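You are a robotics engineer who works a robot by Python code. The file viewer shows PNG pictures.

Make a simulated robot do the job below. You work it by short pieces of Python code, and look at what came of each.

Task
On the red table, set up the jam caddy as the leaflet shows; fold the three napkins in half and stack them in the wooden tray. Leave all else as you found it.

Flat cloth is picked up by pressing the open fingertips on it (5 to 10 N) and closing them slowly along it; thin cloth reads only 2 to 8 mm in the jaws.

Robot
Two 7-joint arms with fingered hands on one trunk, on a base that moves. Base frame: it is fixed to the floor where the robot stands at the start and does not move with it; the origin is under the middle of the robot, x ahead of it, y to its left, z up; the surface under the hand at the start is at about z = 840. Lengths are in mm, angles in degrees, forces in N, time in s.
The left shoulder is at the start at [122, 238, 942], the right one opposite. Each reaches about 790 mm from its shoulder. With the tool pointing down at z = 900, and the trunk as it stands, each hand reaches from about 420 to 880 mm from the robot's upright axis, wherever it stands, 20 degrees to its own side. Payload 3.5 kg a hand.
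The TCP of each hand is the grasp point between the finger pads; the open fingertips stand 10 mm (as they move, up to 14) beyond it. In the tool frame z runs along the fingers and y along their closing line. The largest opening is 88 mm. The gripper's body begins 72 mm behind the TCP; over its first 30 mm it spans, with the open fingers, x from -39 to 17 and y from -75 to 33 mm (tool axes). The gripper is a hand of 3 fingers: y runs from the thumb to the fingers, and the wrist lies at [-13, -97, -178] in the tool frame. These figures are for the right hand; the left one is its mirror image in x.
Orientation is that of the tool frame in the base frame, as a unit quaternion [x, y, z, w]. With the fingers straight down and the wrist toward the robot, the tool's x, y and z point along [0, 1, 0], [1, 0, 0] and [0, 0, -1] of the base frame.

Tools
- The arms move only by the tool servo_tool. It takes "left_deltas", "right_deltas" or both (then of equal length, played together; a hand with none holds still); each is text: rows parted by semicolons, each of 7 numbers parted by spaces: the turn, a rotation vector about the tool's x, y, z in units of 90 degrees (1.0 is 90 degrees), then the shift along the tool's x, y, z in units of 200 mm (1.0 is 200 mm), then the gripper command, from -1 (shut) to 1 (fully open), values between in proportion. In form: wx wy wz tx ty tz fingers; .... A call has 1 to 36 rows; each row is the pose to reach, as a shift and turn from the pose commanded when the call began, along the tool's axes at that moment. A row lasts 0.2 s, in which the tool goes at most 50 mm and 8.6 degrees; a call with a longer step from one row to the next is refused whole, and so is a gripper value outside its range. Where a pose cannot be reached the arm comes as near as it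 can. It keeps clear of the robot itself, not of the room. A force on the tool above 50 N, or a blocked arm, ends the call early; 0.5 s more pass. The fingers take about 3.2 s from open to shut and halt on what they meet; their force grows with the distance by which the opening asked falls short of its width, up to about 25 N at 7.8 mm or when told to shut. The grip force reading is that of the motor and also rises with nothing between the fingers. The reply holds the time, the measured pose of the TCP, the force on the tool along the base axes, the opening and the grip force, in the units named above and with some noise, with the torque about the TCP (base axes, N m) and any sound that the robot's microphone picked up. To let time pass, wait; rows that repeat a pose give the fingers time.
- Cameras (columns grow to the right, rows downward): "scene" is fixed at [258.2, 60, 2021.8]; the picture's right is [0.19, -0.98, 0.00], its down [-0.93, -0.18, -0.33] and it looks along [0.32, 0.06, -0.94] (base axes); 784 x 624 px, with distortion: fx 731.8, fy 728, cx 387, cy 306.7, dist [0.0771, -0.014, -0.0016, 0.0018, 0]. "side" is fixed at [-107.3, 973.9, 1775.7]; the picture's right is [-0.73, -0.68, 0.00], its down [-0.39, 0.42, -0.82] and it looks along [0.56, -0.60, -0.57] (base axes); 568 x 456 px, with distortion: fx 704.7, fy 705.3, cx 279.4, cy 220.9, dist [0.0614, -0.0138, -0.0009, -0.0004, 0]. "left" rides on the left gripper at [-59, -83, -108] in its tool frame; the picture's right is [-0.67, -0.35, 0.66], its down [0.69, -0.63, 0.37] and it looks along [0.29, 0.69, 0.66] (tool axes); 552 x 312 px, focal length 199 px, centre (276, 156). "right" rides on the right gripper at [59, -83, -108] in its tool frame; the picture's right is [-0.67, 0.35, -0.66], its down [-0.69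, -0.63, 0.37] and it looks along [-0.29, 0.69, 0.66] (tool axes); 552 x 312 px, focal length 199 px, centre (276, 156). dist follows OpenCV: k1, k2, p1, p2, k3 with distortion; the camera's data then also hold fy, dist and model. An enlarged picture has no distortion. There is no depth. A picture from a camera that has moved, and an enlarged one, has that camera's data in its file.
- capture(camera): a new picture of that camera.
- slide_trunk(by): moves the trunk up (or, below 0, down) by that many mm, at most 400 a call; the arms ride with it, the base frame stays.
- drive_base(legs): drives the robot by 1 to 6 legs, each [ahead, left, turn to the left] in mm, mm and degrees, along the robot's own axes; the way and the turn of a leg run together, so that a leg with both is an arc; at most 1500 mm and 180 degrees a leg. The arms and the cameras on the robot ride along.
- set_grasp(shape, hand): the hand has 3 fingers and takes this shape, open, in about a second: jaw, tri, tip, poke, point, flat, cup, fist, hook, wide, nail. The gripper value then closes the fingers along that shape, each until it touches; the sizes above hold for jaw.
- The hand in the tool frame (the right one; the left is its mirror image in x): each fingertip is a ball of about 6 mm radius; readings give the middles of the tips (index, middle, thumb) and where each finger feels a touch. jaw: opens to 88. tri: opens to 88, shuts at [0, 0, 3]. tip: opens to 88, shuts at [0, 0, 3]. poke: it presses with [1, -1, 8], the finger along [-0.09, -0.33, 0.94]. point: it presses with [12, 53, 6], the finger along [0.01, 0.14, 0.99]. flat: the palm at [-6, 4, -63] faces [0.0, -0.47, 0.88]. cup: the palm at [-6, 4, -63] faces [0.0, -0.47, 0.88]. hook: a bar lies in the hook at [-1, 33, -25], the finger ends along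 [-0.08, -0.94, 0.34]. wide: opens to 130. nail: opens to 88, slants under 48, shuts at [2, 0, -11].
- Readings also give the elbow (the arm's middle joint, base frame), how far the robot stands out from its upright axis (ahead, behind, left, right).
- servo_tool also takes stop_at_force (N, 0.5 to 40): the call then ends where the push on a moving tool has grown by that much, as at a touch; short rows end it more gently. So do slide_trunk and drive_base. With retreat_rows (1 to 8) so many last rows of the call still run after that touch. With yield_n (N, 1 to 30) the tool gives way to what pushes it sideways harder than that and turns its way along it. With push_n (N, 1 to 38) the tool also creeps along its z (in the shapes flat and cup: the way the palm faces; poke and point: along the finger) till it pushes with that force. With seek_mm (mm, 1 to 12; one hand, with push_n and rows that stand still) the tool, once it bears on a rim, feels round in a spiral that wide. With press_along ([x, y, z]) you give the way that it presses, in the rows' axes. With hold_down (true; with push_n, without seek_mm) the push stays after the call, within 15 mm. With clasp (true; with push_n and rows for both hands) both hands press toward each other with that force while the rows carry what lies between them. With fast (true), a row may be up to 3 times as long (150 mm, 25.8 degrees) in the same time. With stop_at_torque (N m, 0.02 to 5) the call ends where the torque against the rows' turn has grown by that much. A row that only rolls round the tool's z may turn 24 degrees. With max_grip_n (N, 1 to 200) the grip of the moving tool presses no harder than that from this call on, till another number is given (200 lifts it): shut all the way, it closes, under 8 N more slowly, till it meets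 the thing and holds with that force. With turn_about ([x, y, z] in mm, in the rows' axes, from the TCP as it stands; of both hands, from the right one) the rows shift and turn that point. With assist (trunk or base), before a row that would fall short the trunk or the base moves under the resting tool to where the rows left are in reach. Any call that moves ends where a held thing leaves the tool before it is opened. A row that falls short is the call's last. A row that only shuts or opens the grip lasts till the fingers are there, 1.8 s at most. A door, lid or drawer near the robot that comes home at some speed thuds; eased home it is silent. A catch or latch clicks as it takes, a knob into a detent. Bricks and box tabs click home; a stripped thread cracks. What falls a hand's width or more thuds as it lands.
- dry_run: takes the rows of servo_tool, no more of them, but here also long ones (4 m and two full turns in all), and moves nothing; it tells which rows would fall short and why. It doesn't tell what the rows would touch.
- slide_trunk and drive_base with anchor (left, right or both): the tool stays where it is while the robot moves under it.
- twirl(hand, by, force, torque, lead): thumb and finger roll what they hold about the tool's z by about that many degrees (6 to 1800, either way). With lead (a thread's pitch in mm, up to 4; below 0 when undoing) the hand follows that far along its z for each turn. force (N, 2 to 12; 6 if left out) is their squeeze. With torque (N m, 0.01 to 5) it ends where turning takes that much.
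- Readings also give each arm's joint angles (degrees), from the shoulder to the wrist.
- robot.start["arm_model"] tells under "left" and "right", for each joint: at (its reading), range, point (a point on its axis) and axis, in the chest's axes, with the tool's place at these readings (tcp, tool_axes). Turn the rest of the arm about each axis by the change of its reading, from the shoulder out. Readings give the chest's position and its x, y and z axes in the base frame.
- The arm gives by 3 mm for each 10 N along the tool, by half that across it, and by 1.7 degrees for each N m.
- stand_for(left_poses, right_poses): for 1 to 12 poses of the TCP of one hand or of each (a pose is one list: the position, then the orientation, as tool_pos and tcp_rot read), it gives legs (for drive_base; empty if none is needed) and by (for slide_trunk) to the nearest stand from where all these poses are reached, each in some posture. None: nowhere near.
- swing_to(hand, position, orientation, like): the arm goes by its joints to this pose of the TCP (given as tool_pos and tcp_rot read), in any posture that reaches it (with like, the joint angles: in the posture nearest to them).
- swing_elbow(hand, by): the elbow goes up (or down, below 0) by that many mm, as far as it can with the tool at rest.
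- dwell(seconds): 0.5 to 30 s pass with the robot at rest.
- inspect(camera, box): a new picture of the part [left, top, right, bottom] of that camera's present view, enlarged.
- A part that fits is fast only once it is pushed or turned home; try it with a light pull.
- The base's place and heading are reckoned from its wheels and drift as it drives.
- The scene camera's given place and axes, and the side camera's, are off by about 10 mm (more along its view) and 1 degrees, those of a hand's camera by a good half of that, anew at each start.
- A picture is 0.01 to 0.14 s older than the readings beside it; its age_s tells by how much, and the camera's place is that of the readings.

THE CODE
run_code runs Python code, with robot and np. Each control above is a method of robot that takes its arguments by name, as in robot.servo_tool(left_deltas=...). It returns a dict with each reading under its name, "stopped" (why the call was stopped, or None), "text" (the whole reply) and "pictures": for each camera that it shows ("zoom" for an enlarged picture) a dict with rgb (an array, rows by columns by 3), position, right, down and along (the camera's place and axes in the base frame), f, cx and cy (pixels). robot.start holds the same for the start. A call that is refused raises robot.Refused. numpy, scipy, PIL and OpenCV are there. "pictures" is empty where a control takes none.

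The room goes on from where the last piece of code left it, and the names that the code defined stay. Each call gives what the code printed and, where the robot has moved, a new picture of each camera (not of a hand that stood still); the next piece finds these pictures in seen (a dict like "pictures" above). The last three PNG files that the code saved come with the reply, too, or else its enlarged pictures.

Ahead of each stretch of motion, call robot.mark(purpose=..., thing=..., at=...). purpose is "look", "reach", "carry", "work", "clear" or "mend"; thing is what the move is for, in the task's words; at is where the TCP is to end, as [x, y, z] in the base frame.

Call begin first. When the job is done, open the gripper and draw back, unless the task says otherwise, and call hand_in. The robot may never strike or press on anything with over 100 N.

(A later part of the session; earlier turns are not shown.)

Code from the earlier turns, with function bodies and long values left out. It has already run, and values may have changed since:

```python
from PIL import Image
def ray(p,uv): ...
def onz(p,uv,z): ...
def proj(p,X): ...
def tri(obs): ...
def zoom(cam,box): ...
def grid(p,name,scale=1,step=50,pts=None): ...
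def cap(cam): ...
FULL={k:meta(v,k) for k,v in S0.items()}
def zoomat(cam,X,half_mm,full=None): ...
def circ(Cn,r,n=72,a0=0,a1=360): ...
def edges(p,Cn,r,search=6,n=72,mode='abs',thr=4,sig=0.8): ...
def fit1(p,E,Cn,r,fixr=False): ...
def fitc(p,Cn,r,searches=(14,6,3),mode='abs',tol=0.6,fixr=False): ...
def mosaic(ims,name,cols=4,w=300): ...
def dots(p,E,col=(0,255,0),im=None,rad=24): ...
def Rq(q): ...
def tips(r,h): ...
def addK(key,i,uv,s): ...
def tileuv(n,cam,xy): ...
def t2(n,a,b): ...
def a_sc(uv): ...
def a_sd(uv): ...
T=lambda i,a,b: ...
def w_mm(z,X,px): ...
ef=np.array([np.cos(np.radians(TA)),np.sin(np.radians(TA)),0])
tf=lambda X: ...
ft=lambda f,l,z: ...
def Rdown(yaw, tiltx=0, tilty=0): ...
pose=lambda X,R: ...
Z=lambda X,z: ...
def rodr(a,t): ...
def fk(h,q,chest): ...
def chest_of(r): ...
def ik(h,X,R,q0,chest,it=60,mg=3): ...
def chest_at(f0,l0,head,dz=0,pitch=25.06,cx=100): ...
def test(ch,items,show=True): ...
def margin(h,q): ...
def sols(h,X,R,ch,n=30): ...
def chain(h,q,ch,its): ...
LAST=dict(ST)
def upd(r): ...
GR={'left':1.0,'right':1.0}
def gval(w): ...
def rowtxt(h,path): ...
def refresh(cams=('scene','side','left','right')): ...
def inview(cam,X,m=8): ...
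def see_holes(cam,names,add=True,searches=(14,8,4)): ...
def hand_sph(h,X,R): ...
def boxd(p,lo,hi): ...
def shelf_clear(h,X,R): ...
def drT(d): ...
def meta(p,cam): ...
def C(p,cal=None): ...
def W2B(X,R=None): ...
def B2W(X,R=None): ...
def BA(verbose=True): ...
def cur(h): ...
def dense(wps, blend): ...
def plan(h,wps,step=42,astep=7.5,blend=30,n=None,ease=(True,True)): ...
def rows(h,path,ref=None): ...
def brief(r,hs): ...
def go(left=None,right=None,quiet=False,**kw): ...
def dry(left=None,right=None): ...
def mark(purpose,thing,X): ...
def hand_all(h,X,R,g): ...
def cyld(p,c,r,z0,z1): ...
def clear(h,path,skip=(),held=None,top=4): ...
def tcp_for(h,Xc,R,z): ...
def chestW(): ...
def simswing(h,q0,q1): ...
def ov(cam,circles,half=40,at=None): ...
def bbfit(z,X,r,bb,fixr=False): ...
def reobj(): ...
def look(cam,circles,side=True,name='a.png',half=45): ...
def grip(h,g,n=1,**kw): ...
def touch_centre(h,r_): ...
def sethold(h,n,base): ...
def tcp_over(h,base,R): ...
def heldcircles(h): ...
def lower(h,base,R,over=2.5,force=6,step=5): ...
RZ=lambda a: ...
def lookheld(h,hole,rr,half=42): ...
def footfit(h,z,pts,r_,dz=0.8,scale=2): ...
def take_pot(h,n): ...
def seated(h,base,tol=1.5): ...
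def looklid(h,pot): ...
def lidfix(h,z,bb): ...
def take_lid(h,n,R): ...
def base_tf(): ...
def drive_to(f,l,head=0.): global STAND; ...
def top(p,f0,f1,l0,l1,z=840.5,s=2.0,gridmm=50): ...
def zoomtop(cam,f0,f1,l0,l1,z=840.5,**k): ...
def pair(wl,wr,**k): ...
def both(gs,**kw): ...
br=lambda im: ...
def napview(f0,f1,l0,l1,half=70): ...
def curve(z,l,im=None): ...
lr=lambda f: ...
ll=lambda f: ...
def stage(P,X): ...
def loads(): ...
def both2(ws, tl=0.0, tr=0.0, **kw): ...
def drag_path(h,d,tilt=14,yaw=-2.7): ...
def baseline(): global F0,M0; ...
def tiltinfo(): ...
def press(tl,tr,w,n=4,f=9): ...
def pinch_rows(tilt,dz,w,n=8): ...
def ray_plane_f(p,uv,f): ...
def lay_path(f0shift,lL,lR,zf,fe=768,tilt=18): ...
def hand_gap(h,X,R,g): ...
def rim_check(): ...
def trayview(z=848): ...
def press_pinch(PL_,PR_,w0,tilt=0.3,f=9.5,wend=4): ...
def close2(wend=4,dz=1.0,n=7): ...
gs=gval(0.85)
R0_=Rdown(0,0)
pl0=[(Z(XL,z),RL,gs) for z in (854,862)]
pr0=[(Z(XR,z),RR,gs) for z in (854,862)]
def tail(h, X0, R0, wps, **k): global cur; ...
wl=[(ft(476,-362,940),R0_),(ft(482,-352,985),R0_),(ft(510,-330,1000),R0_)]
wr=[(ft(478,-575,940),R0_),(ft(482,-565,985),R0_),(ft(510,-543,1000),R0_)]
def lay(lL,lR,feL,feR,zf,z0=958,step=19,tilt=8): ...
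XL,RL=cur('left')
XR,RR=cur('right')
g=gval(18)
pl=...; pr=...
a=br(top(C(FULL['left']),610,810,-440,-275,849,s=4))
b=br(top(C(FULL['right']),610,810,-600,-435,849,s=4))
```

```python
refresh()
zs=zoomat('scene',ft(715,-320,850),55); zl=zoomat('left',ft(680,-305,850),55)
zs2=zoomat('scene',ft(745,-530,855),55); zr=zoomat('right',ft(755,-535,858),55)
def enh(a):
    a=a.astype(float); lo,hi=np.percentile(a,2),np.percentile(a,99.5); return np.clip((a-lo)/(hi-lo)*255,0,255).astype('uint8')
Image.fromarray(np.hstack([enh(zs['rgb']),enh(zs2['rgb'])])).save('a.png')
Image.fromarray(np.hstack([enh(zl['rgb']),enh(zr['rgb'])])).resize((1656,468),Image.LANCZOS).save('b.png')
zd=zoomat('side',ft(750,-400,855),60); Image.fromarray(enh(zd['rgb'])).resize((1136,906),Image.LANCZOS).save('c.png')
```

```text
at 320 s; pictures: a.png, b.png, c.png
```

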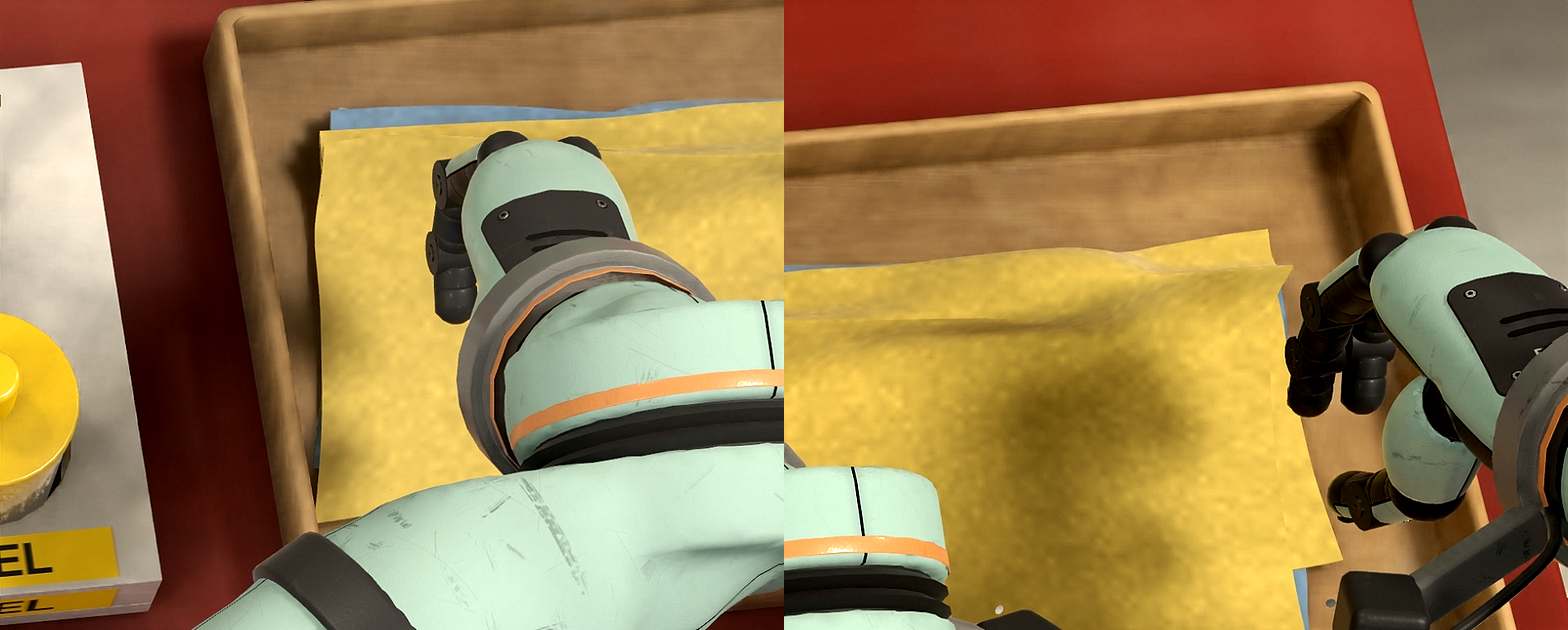

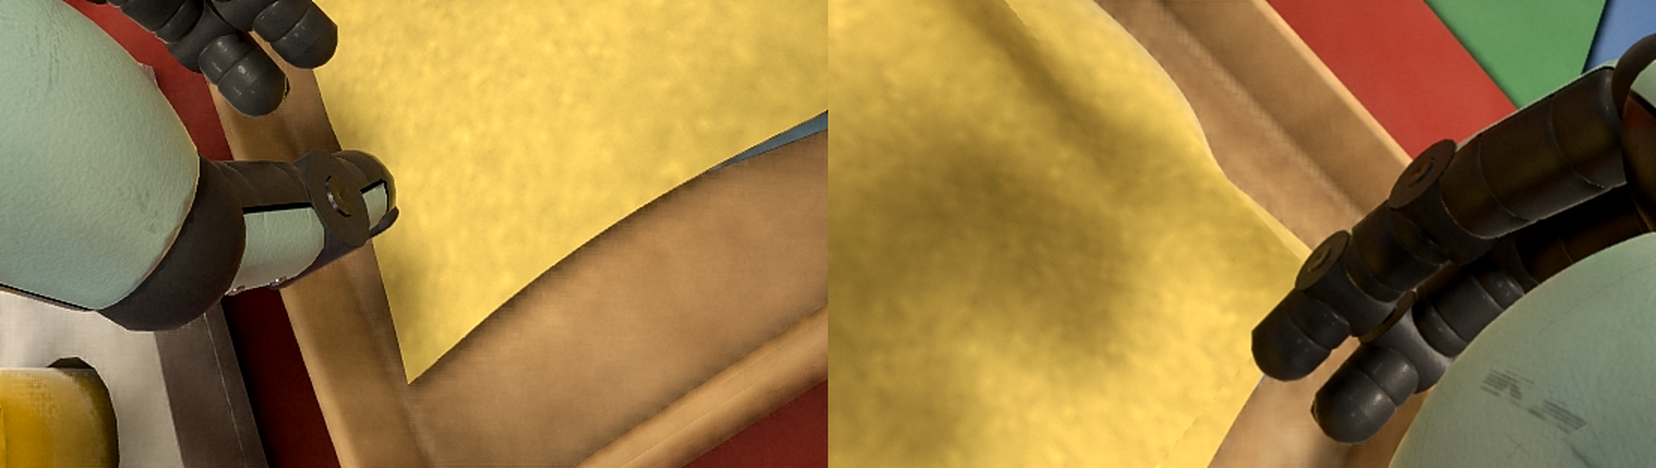

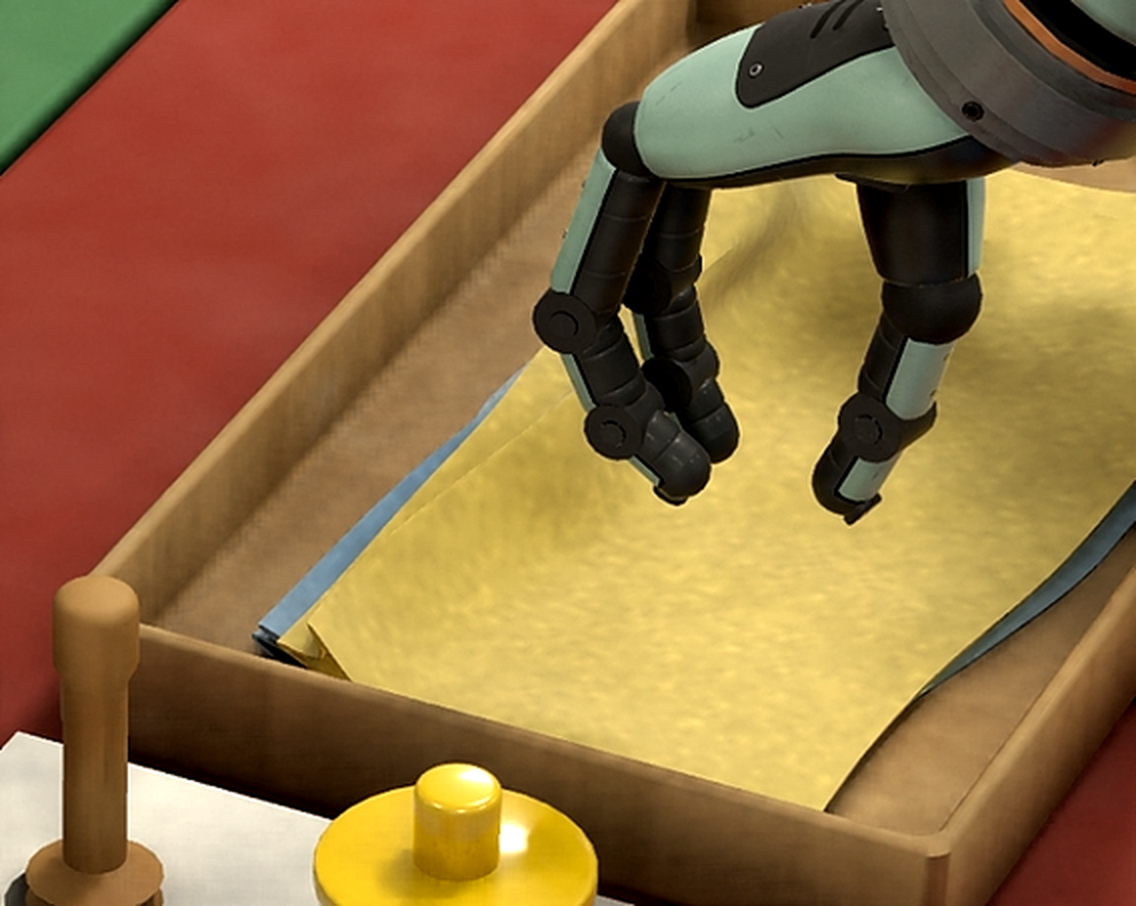

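```python
A=ft(750,-546,859.5); R0_=Rdown(0,0); g=gval(27)
mark('mend','yellow napkin',A)
pr=plan('right',[(ft(738,-545,900),R0_,g),(Z(A,885),R0_,g),(A,R0_,g)],step=16,blend=10)
r=go(right=pr,stop_at_force=None) if False else go(right=pr)
refresh(); Image.fromarray(enh(zoomat('right',A-[0,0,3],50)['rgb'])).resize((1104,624),Image.LANCZOS).save('a.png')
Image.fromarray(enh(zoomat('side',A,50)['rgb'])).resize((1136,906),Image.LANCZOS).save('b.png')
```

```text
right t 322.9 tf [ 749.9 -545.5  859.6] F [0.6, 0.4, 1.1] w 27.4 gf 0.1 q [109, 41, -100, 67, -120, 57, -134] elb [432.0, -732.0, 1118.0]
  >> right joints allow a turn about the tool's z of: [60.0, -20.0]
   err right [-0.2  0.4  0.1] 0.12
at 323 s; pictures: scene, right, side, a.png, b.png
```

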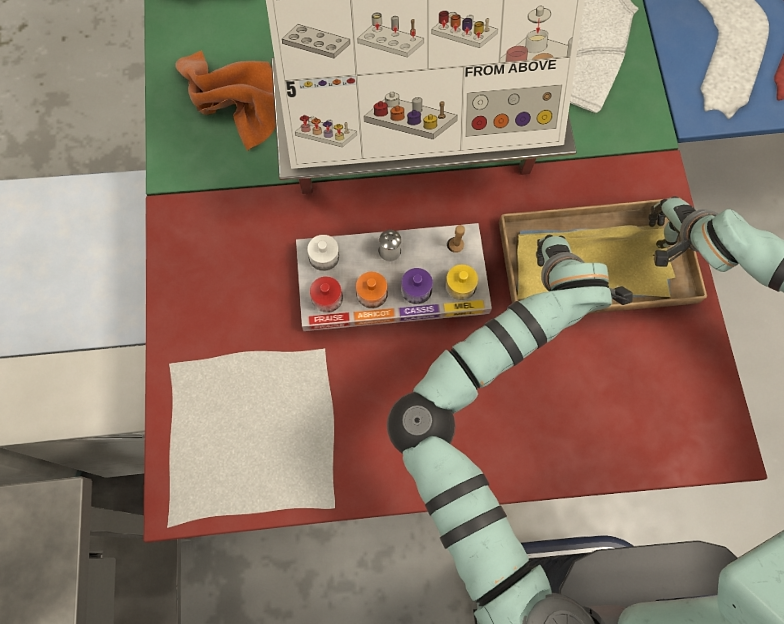

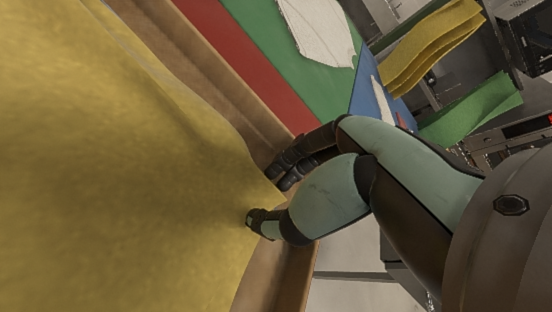

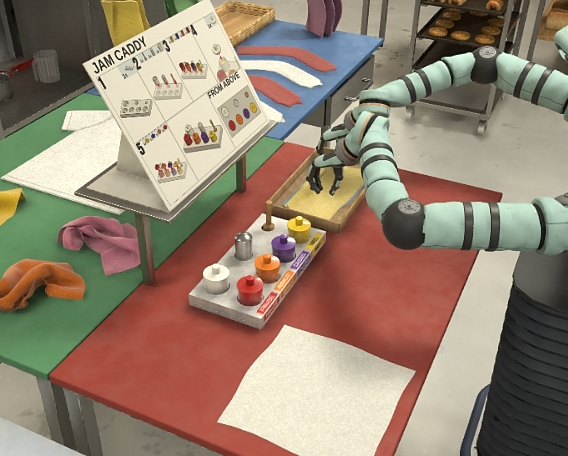

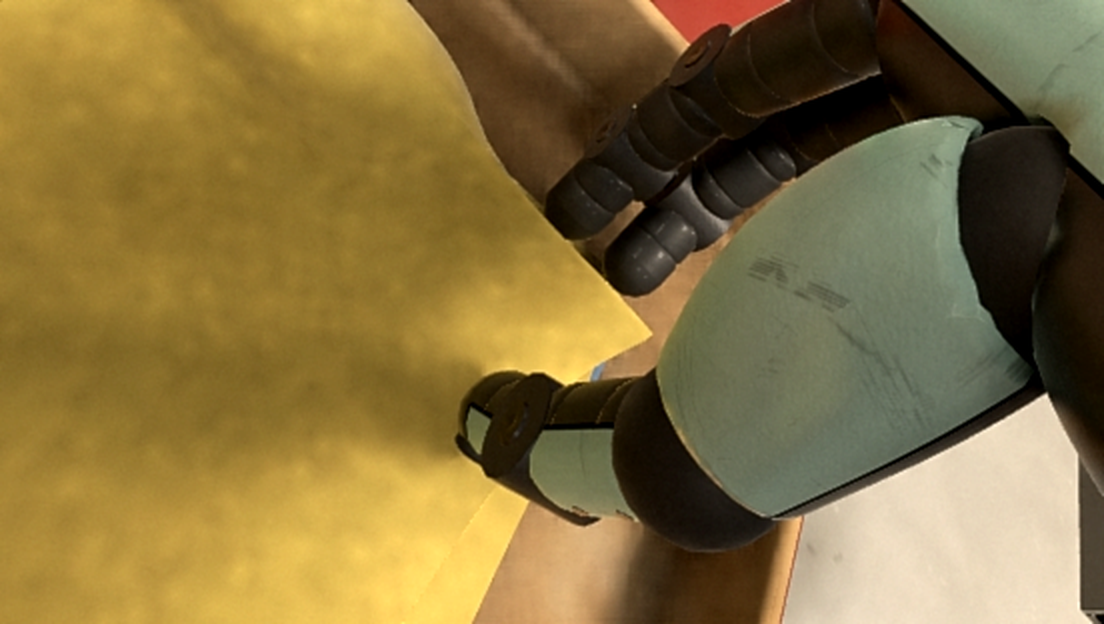

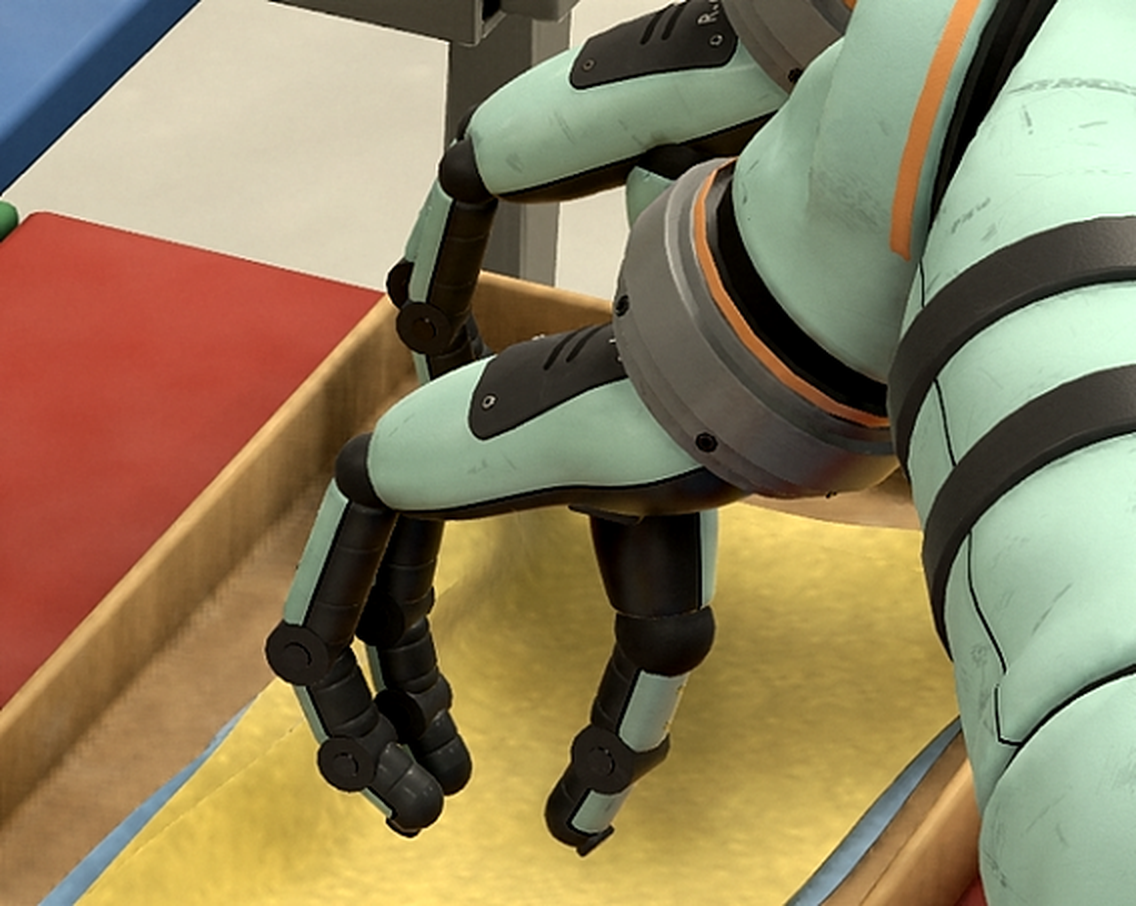

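```python
zr=zoomat('right',A-[0,0,3],50)
X,e=tri([(C(zr),(652/2,335/2)),(C(zs2),(1290-784,265))]); print('crest end',tf(X),e)
zs3=zoomat('scene',ft(745,-530,855),55); Image.fromarray(enh(zs3['rgb'])).save('a.png')
X,R=cur('right'); print([tf(X+R@np.array(t)) for t in LAST['right_fingertips']])
```

```text
crest end [ 753.9 -560.8  864.6] [0.8, 0.8]
[array([ 768.6, -540.4,  855.7]), array([ 769.6, -554.9,  856.3]), array([ 730.4, -545.2,  857.4])]
at 323 s; pictures: a.png
```

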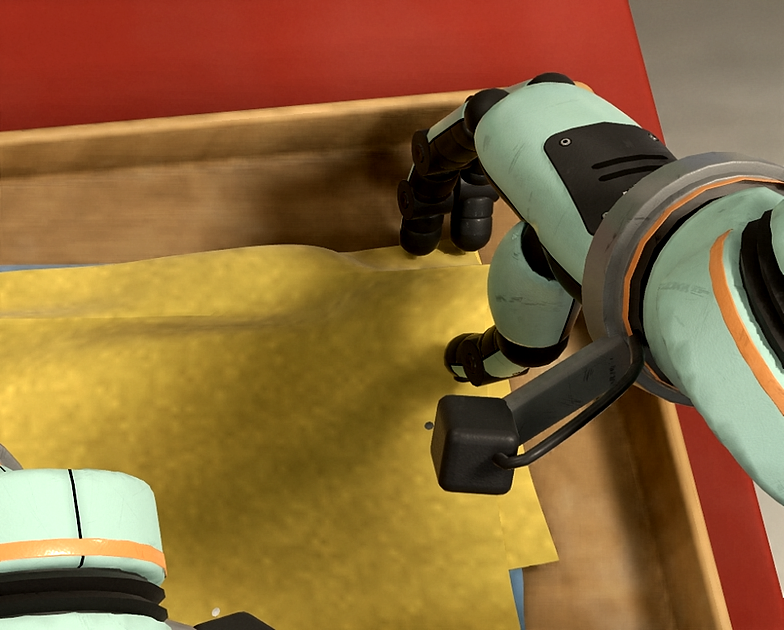

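```python
X,R=cur('right'); B=ft(756,-546,858.0); Rb=Rdown(0,-1.5)
r=go(right=[(Z(X,858.2),Rb,g)]+[(Z(X+(B-X)*a,858),Rb,gval(3.5)) for a in (0.25,0.5,0.75,1,1)],max_grip_n=200)
print(LAST['right_fingertips'])
refresh(); Image.fromarray(enh(zoomat('right',B-[0,0,3],50)['rgb'])).resize((1104,624),Image.LANCZOS).save('a.png')
Image.fromarray(zoomtop('scene',560,830,-640,-230,z=850,s=2)).save('b.png')
```

```text
right t 324.6 tf [ 756.1 -546.6  858.1] F [-1.3, -0.3, 0.5] w 4.7 gf 9.3 q [108, 41, -100, 66, -121, 56, -133] elb [432.0, -731.0, 1116.0]
  >> right joints allow a turn about the tool's z of: [60.0, -20.0]
   err right [ 0.3 -0.5  0.1] 0.11
[[4.8, 4.1, 2.1], [-9.2, 5.4, 2.0], [-0.7, -3.5, -0.7]]
at 325 s; pictures: scene, right, side, a.png, b.png
```

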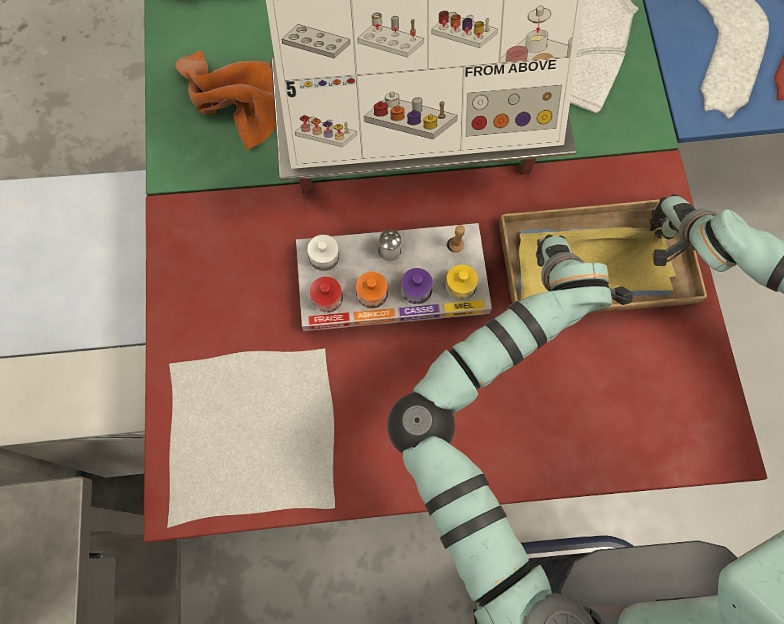

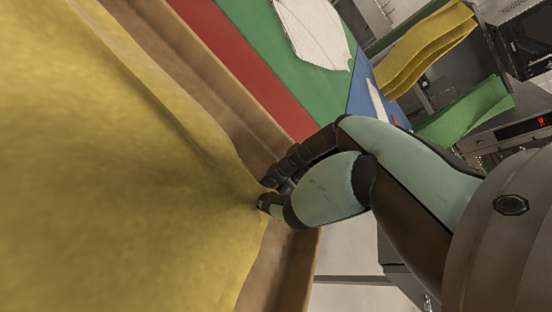

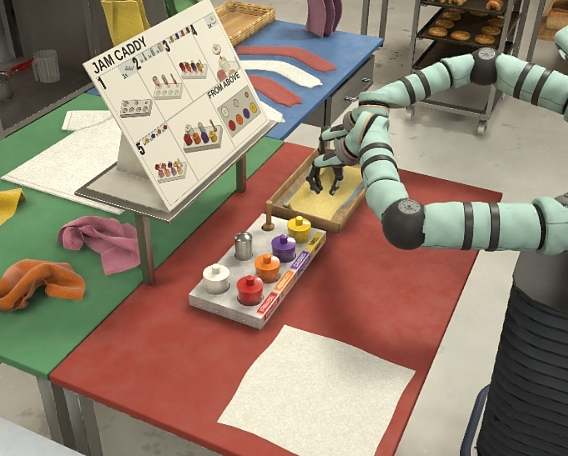

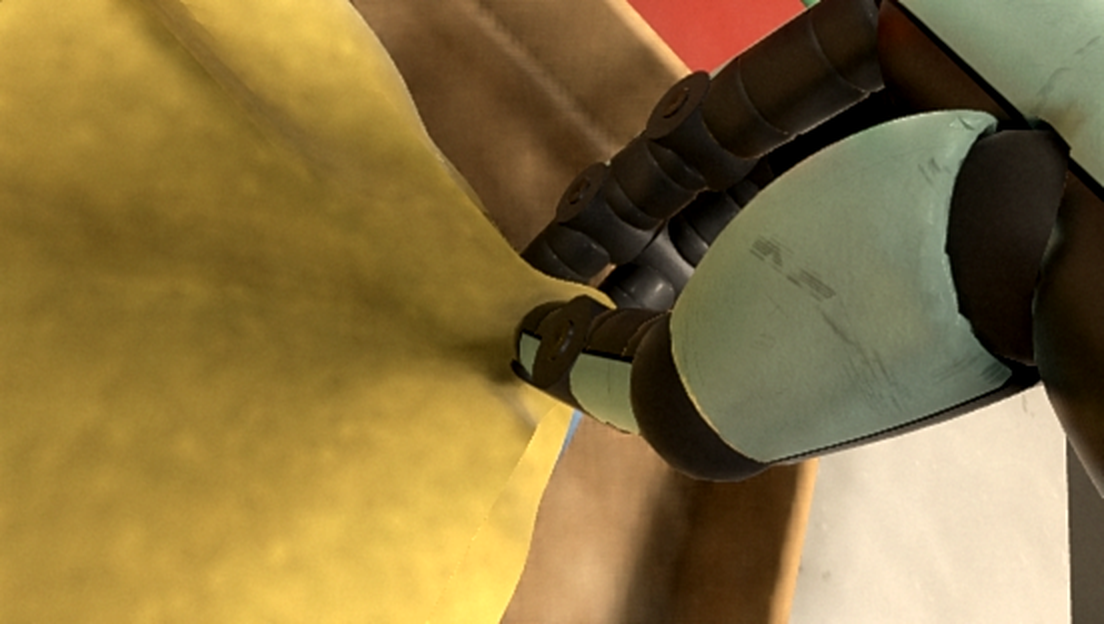

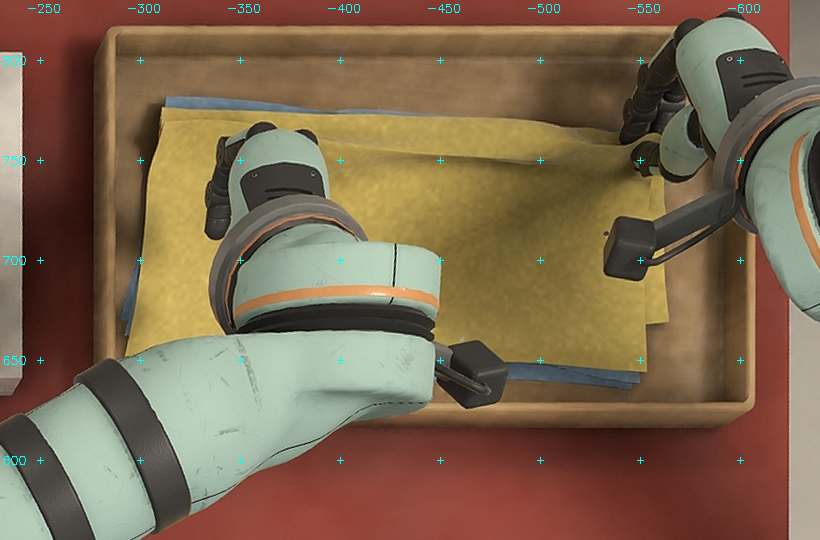

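```python
X,R=cur('right'); mark('work','yellow napkin',ft(779,-547,874))
pr=plan('right',[(ft(757,-546.5,880),Rdown(0,-6)),(ft(770,-547,884),Rdown(0,-12)),(ft(779,-547,876),Rdown(0,-15))],step=8,blend=6)
if dry(right=pr): r=go(right=pr)
refresh(); Image.fromarray(enh(zoomat('right',ft(720,-540,852),110)['rgb'])).resize((1104,624),Image.LANCZOS).save('a.png')
Image.fromarray(zoomtop('scene',560,830,-640,-230,z=850,s=2)).save('b.png')
```

```text
dry 9 every row is in reach
right t 327.2 tf [ 779.  -546.9  876.4] F [0.1, 1.1, 0.8] w 0.0 gf 0.4 q [108, 43, -102, 72, -142, 52, -113] elb [429.0, -740.0, 1118.0]
  >> right joints allow a turn about the tool's z of: [70.0, -30.0]
   err right [-0.   0.1  0.4] 0.51
at 327 s; pictures: scene, right, side, a.png, b.png
```

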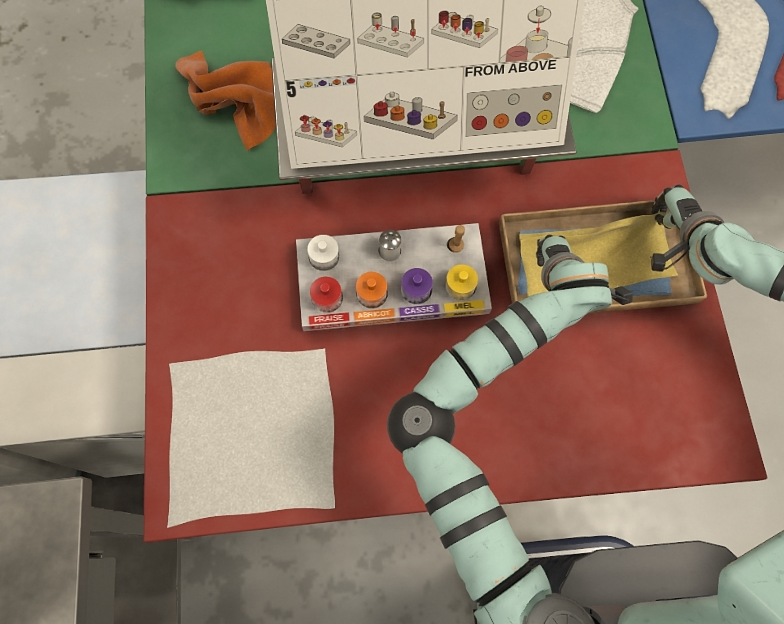

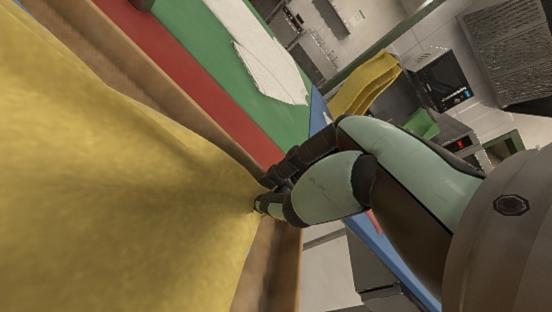

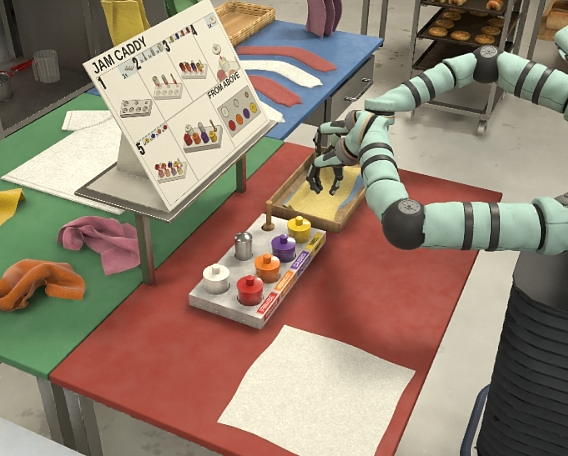

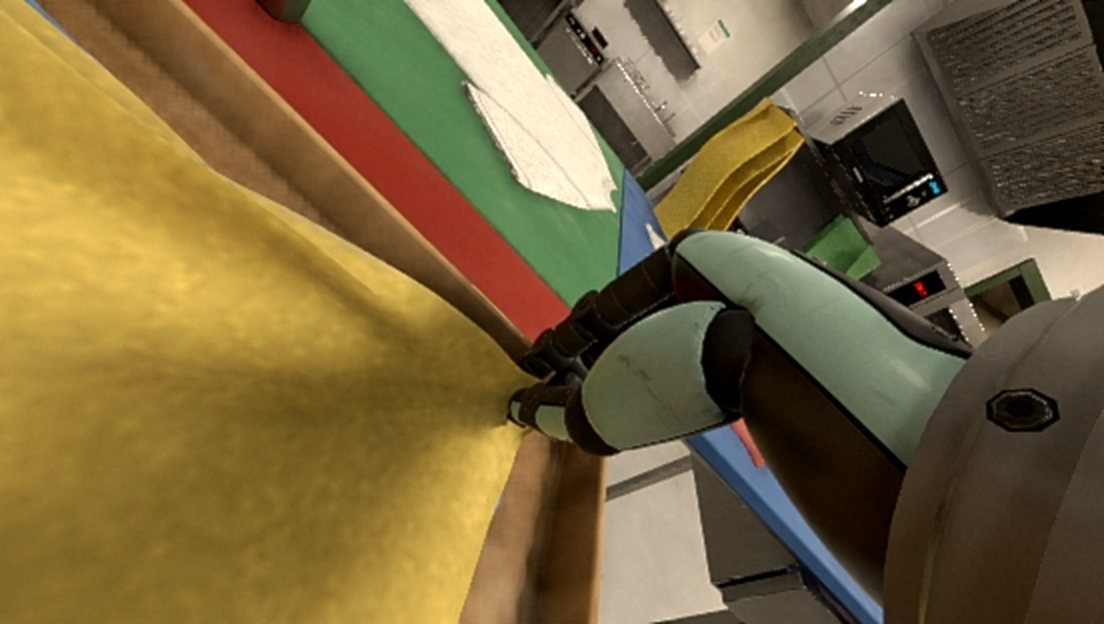

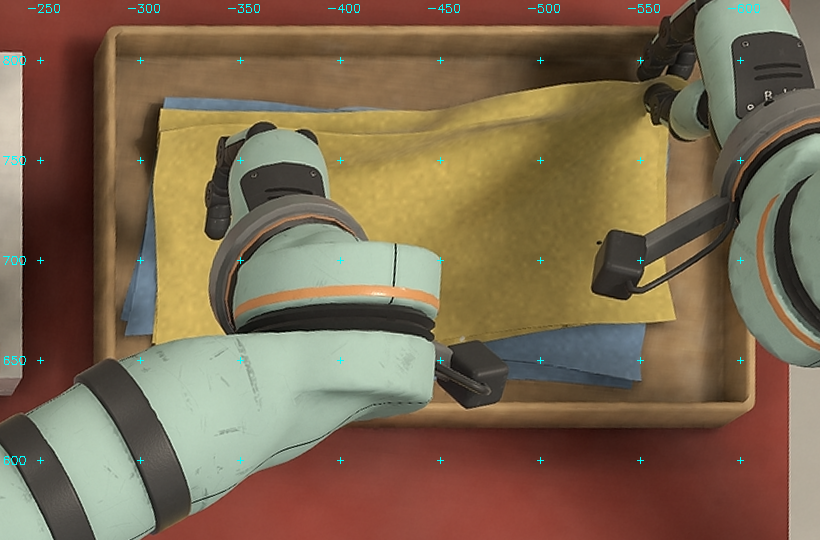

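```python
X,R=cur('right'); XL,RL=cur('left'); mark('clear','yellow napkin',ft(560,-545,915))
r=go(right=[(ft(779,-547,872),R,GR['right']),(ft(779,-547,869.5),R,GR['right']),(ft(778,-547,869.5),R,gval(12))],quiet=True)
pl,pr=pair([(ft(620,-328,918),Rdown(0,0),gval(30)),(ft(490,-325,915),Rdown(0,0),gval(44))],[(ft(779,-547,900),R,gval(14)),(ft(740,-546,922),Rdown(0,-8),gval(25)),(ft(490,-541,915),Rdown(0,0),gval(44))],step=34,blend=15)
r=go(left=pl,right=pr)
trayview(852)
a=br(top(C(FULL['left']),610,810,-440,-275,850,s=4)); b=br(top(C(FULL['right']),610,810,-600,-435,850,s=4))
Image.fromarray(enh(zoomat('scene',ft(715,-435,850),100)['rgb'])).resize((1568,1260),Image.LANCZOS).save('b.png')
```

```text
left t 331.5 tf [ 490.6 -325.   916. ] F [1.9, 0.4, 0.1] w 42.1 gf 0.2 q [94, 61, -66, 135, 96, -114, 131] elb [386.0, -25.0, 1091.0]
right t 331.5 tf [ 489.8 -540.7  915.3] F [1.8, 0.8, 0.4] w 42.5 gf 0.1 q [128, 63, -105, 136, -140, 82, -96] elb [364.0, -814.0, 1217.0]
  >> left joints allow a turn about the tool's z of: [140.0, -30.0] | right joints allow a turn about the tool's z of: [320.0, -60.0]
   err left [0.5 0.2 1. ] 0.35
   err right [-0.3  0.3  0.3] 0.38
at 332 s; pictures: scene, right, left, side, a.png, c.png, b.png
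```

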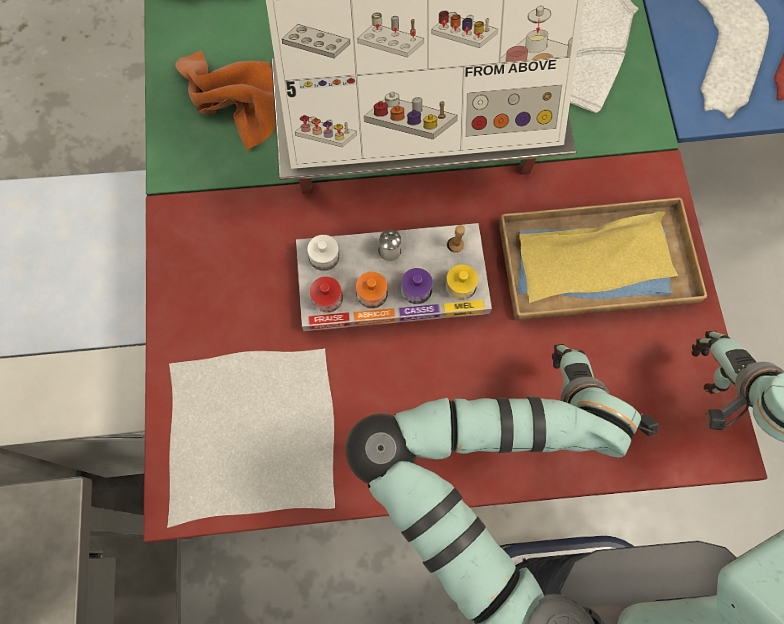

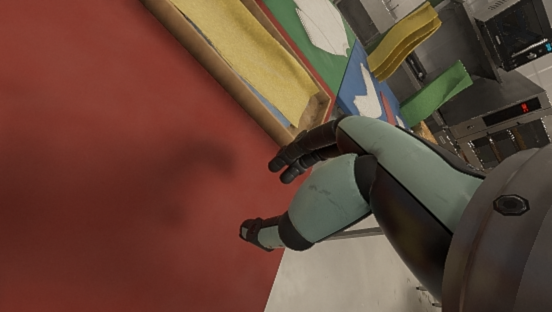

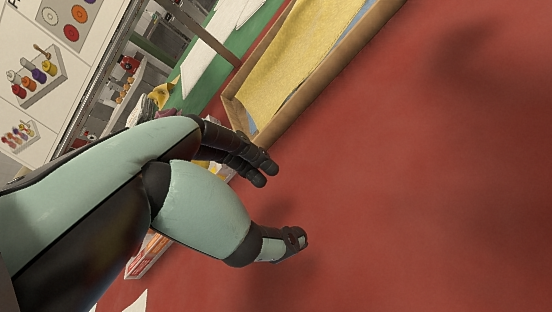

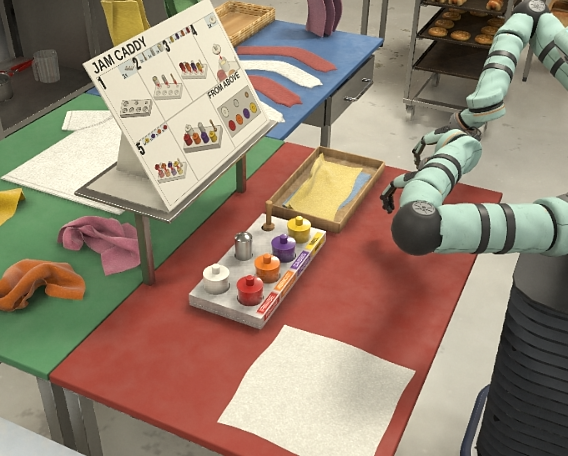

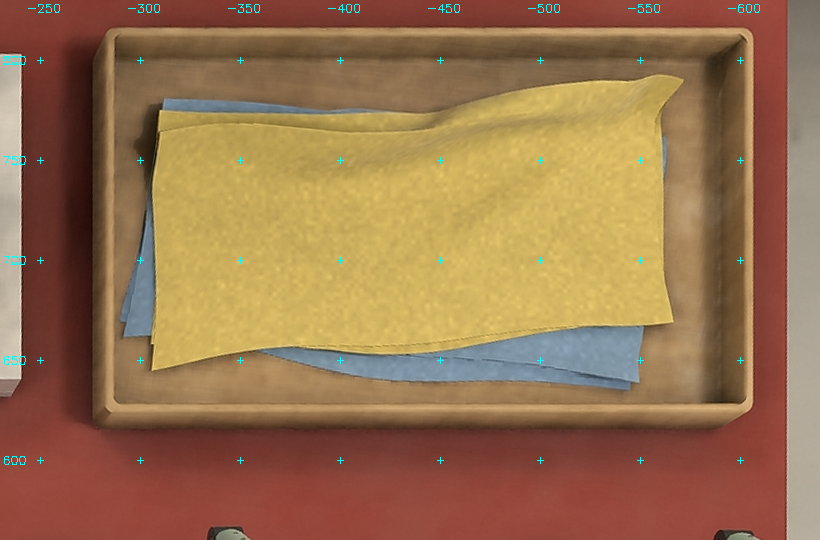

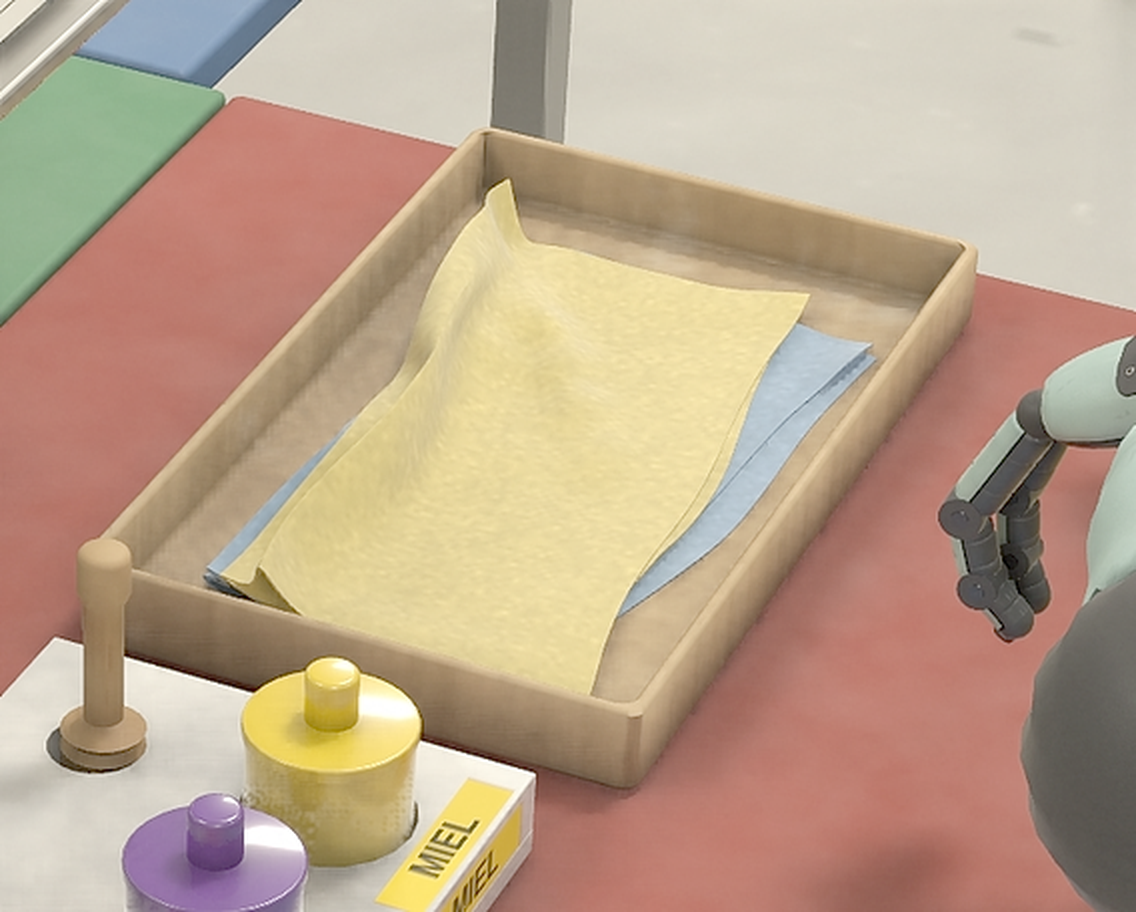

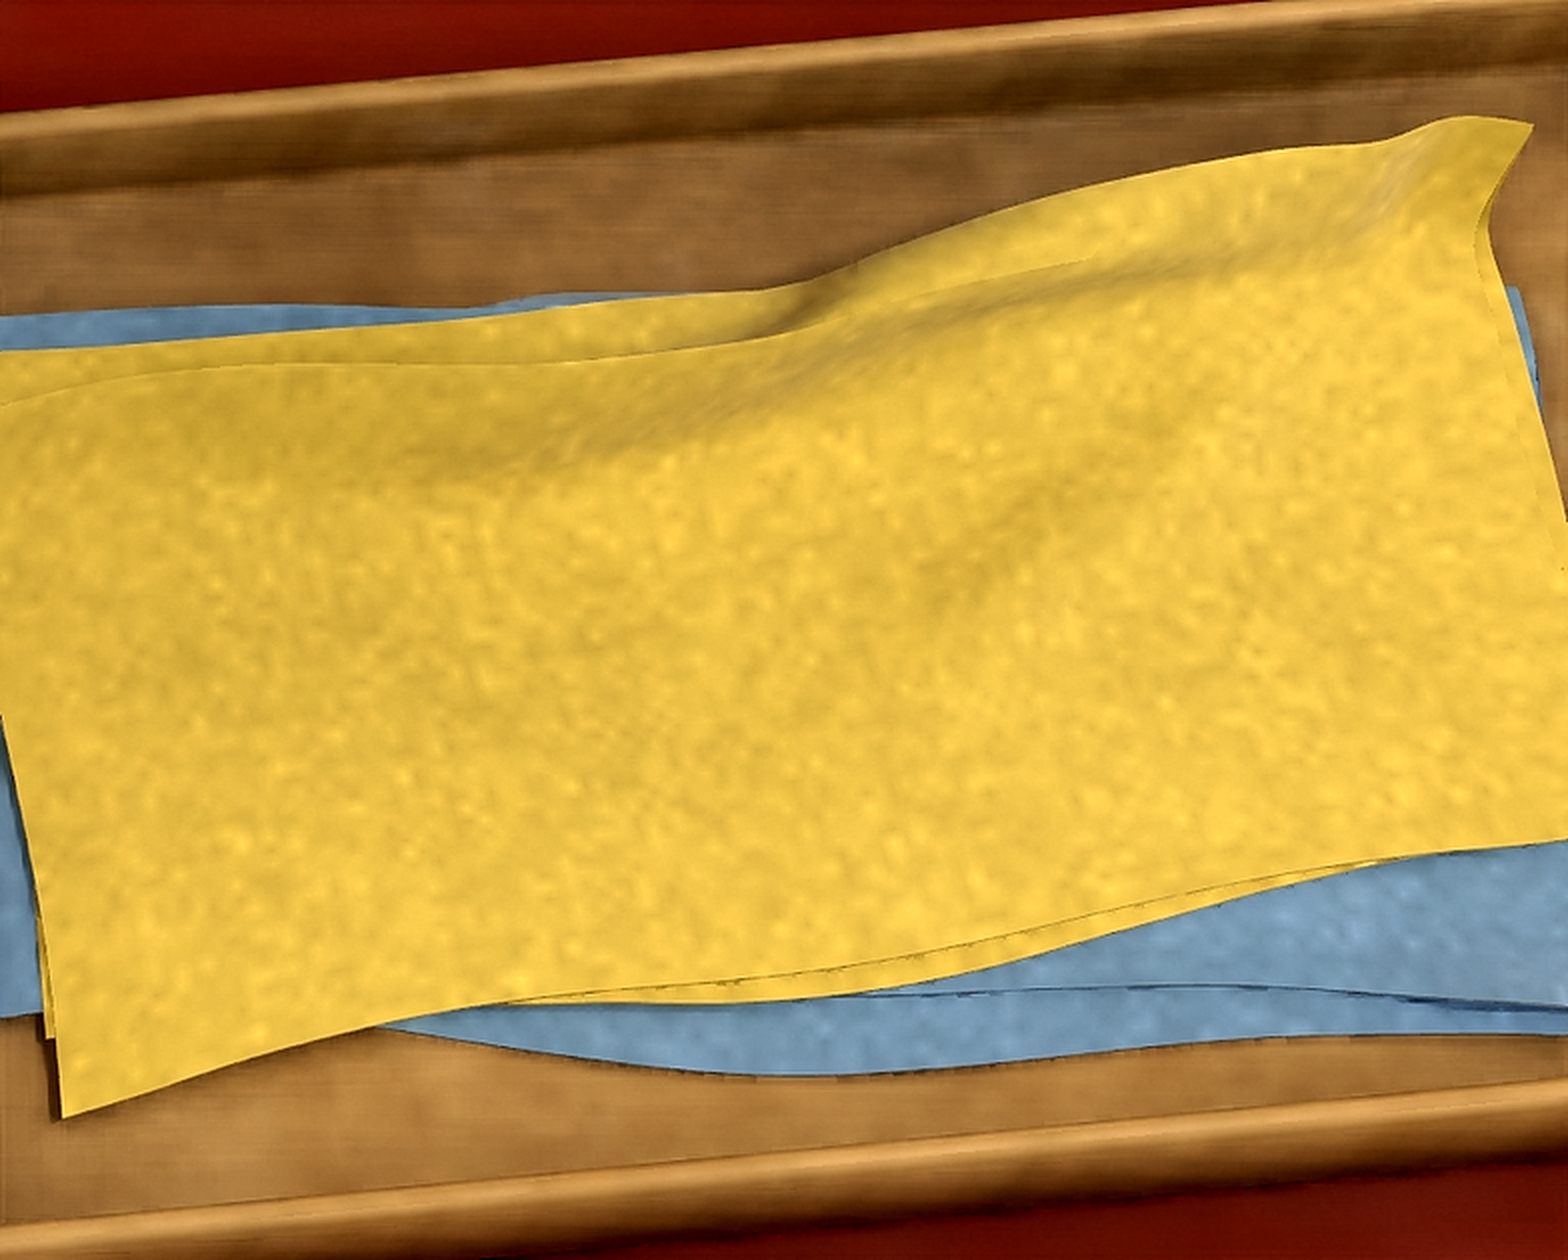

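```python
refresh()
Image.fromarray(br(zoom('scene',[0,280,430,624])['rgb'])).resize((1176,945),Image.LANCZOS).save('a.png')
print(base_tf(),LAST['stands out'] if 'stands out' in LAST else [k for k in LAST])
(fb,lb),_=base_tf()
for f0,l0 in ((20,-60),(20,-20),(20,20),(20,50)):
    sh=lambda f,l,z: ft(f-f0+fb,l-l0+lb,z)
    pl,pr=pair([(sh(470,283,z),Rdown(0,0)) for z in (900,850,1000)],[(sh(470,66.5,z),Rdown(0,0)) for z in (900,850,1000)],step=40,blend=2)
    print(f0,l0); dry(pl,pr)
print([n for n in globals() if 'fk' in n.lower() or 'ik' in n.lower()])
```

```text
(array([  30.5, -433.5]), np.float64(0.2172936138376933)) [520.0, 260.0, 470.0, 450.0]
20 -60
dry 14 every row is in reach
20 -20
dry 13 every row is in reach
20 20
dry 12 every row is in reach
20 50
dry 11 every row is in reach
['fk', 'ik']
at 332 s; pictures: scene, side, a.png
```

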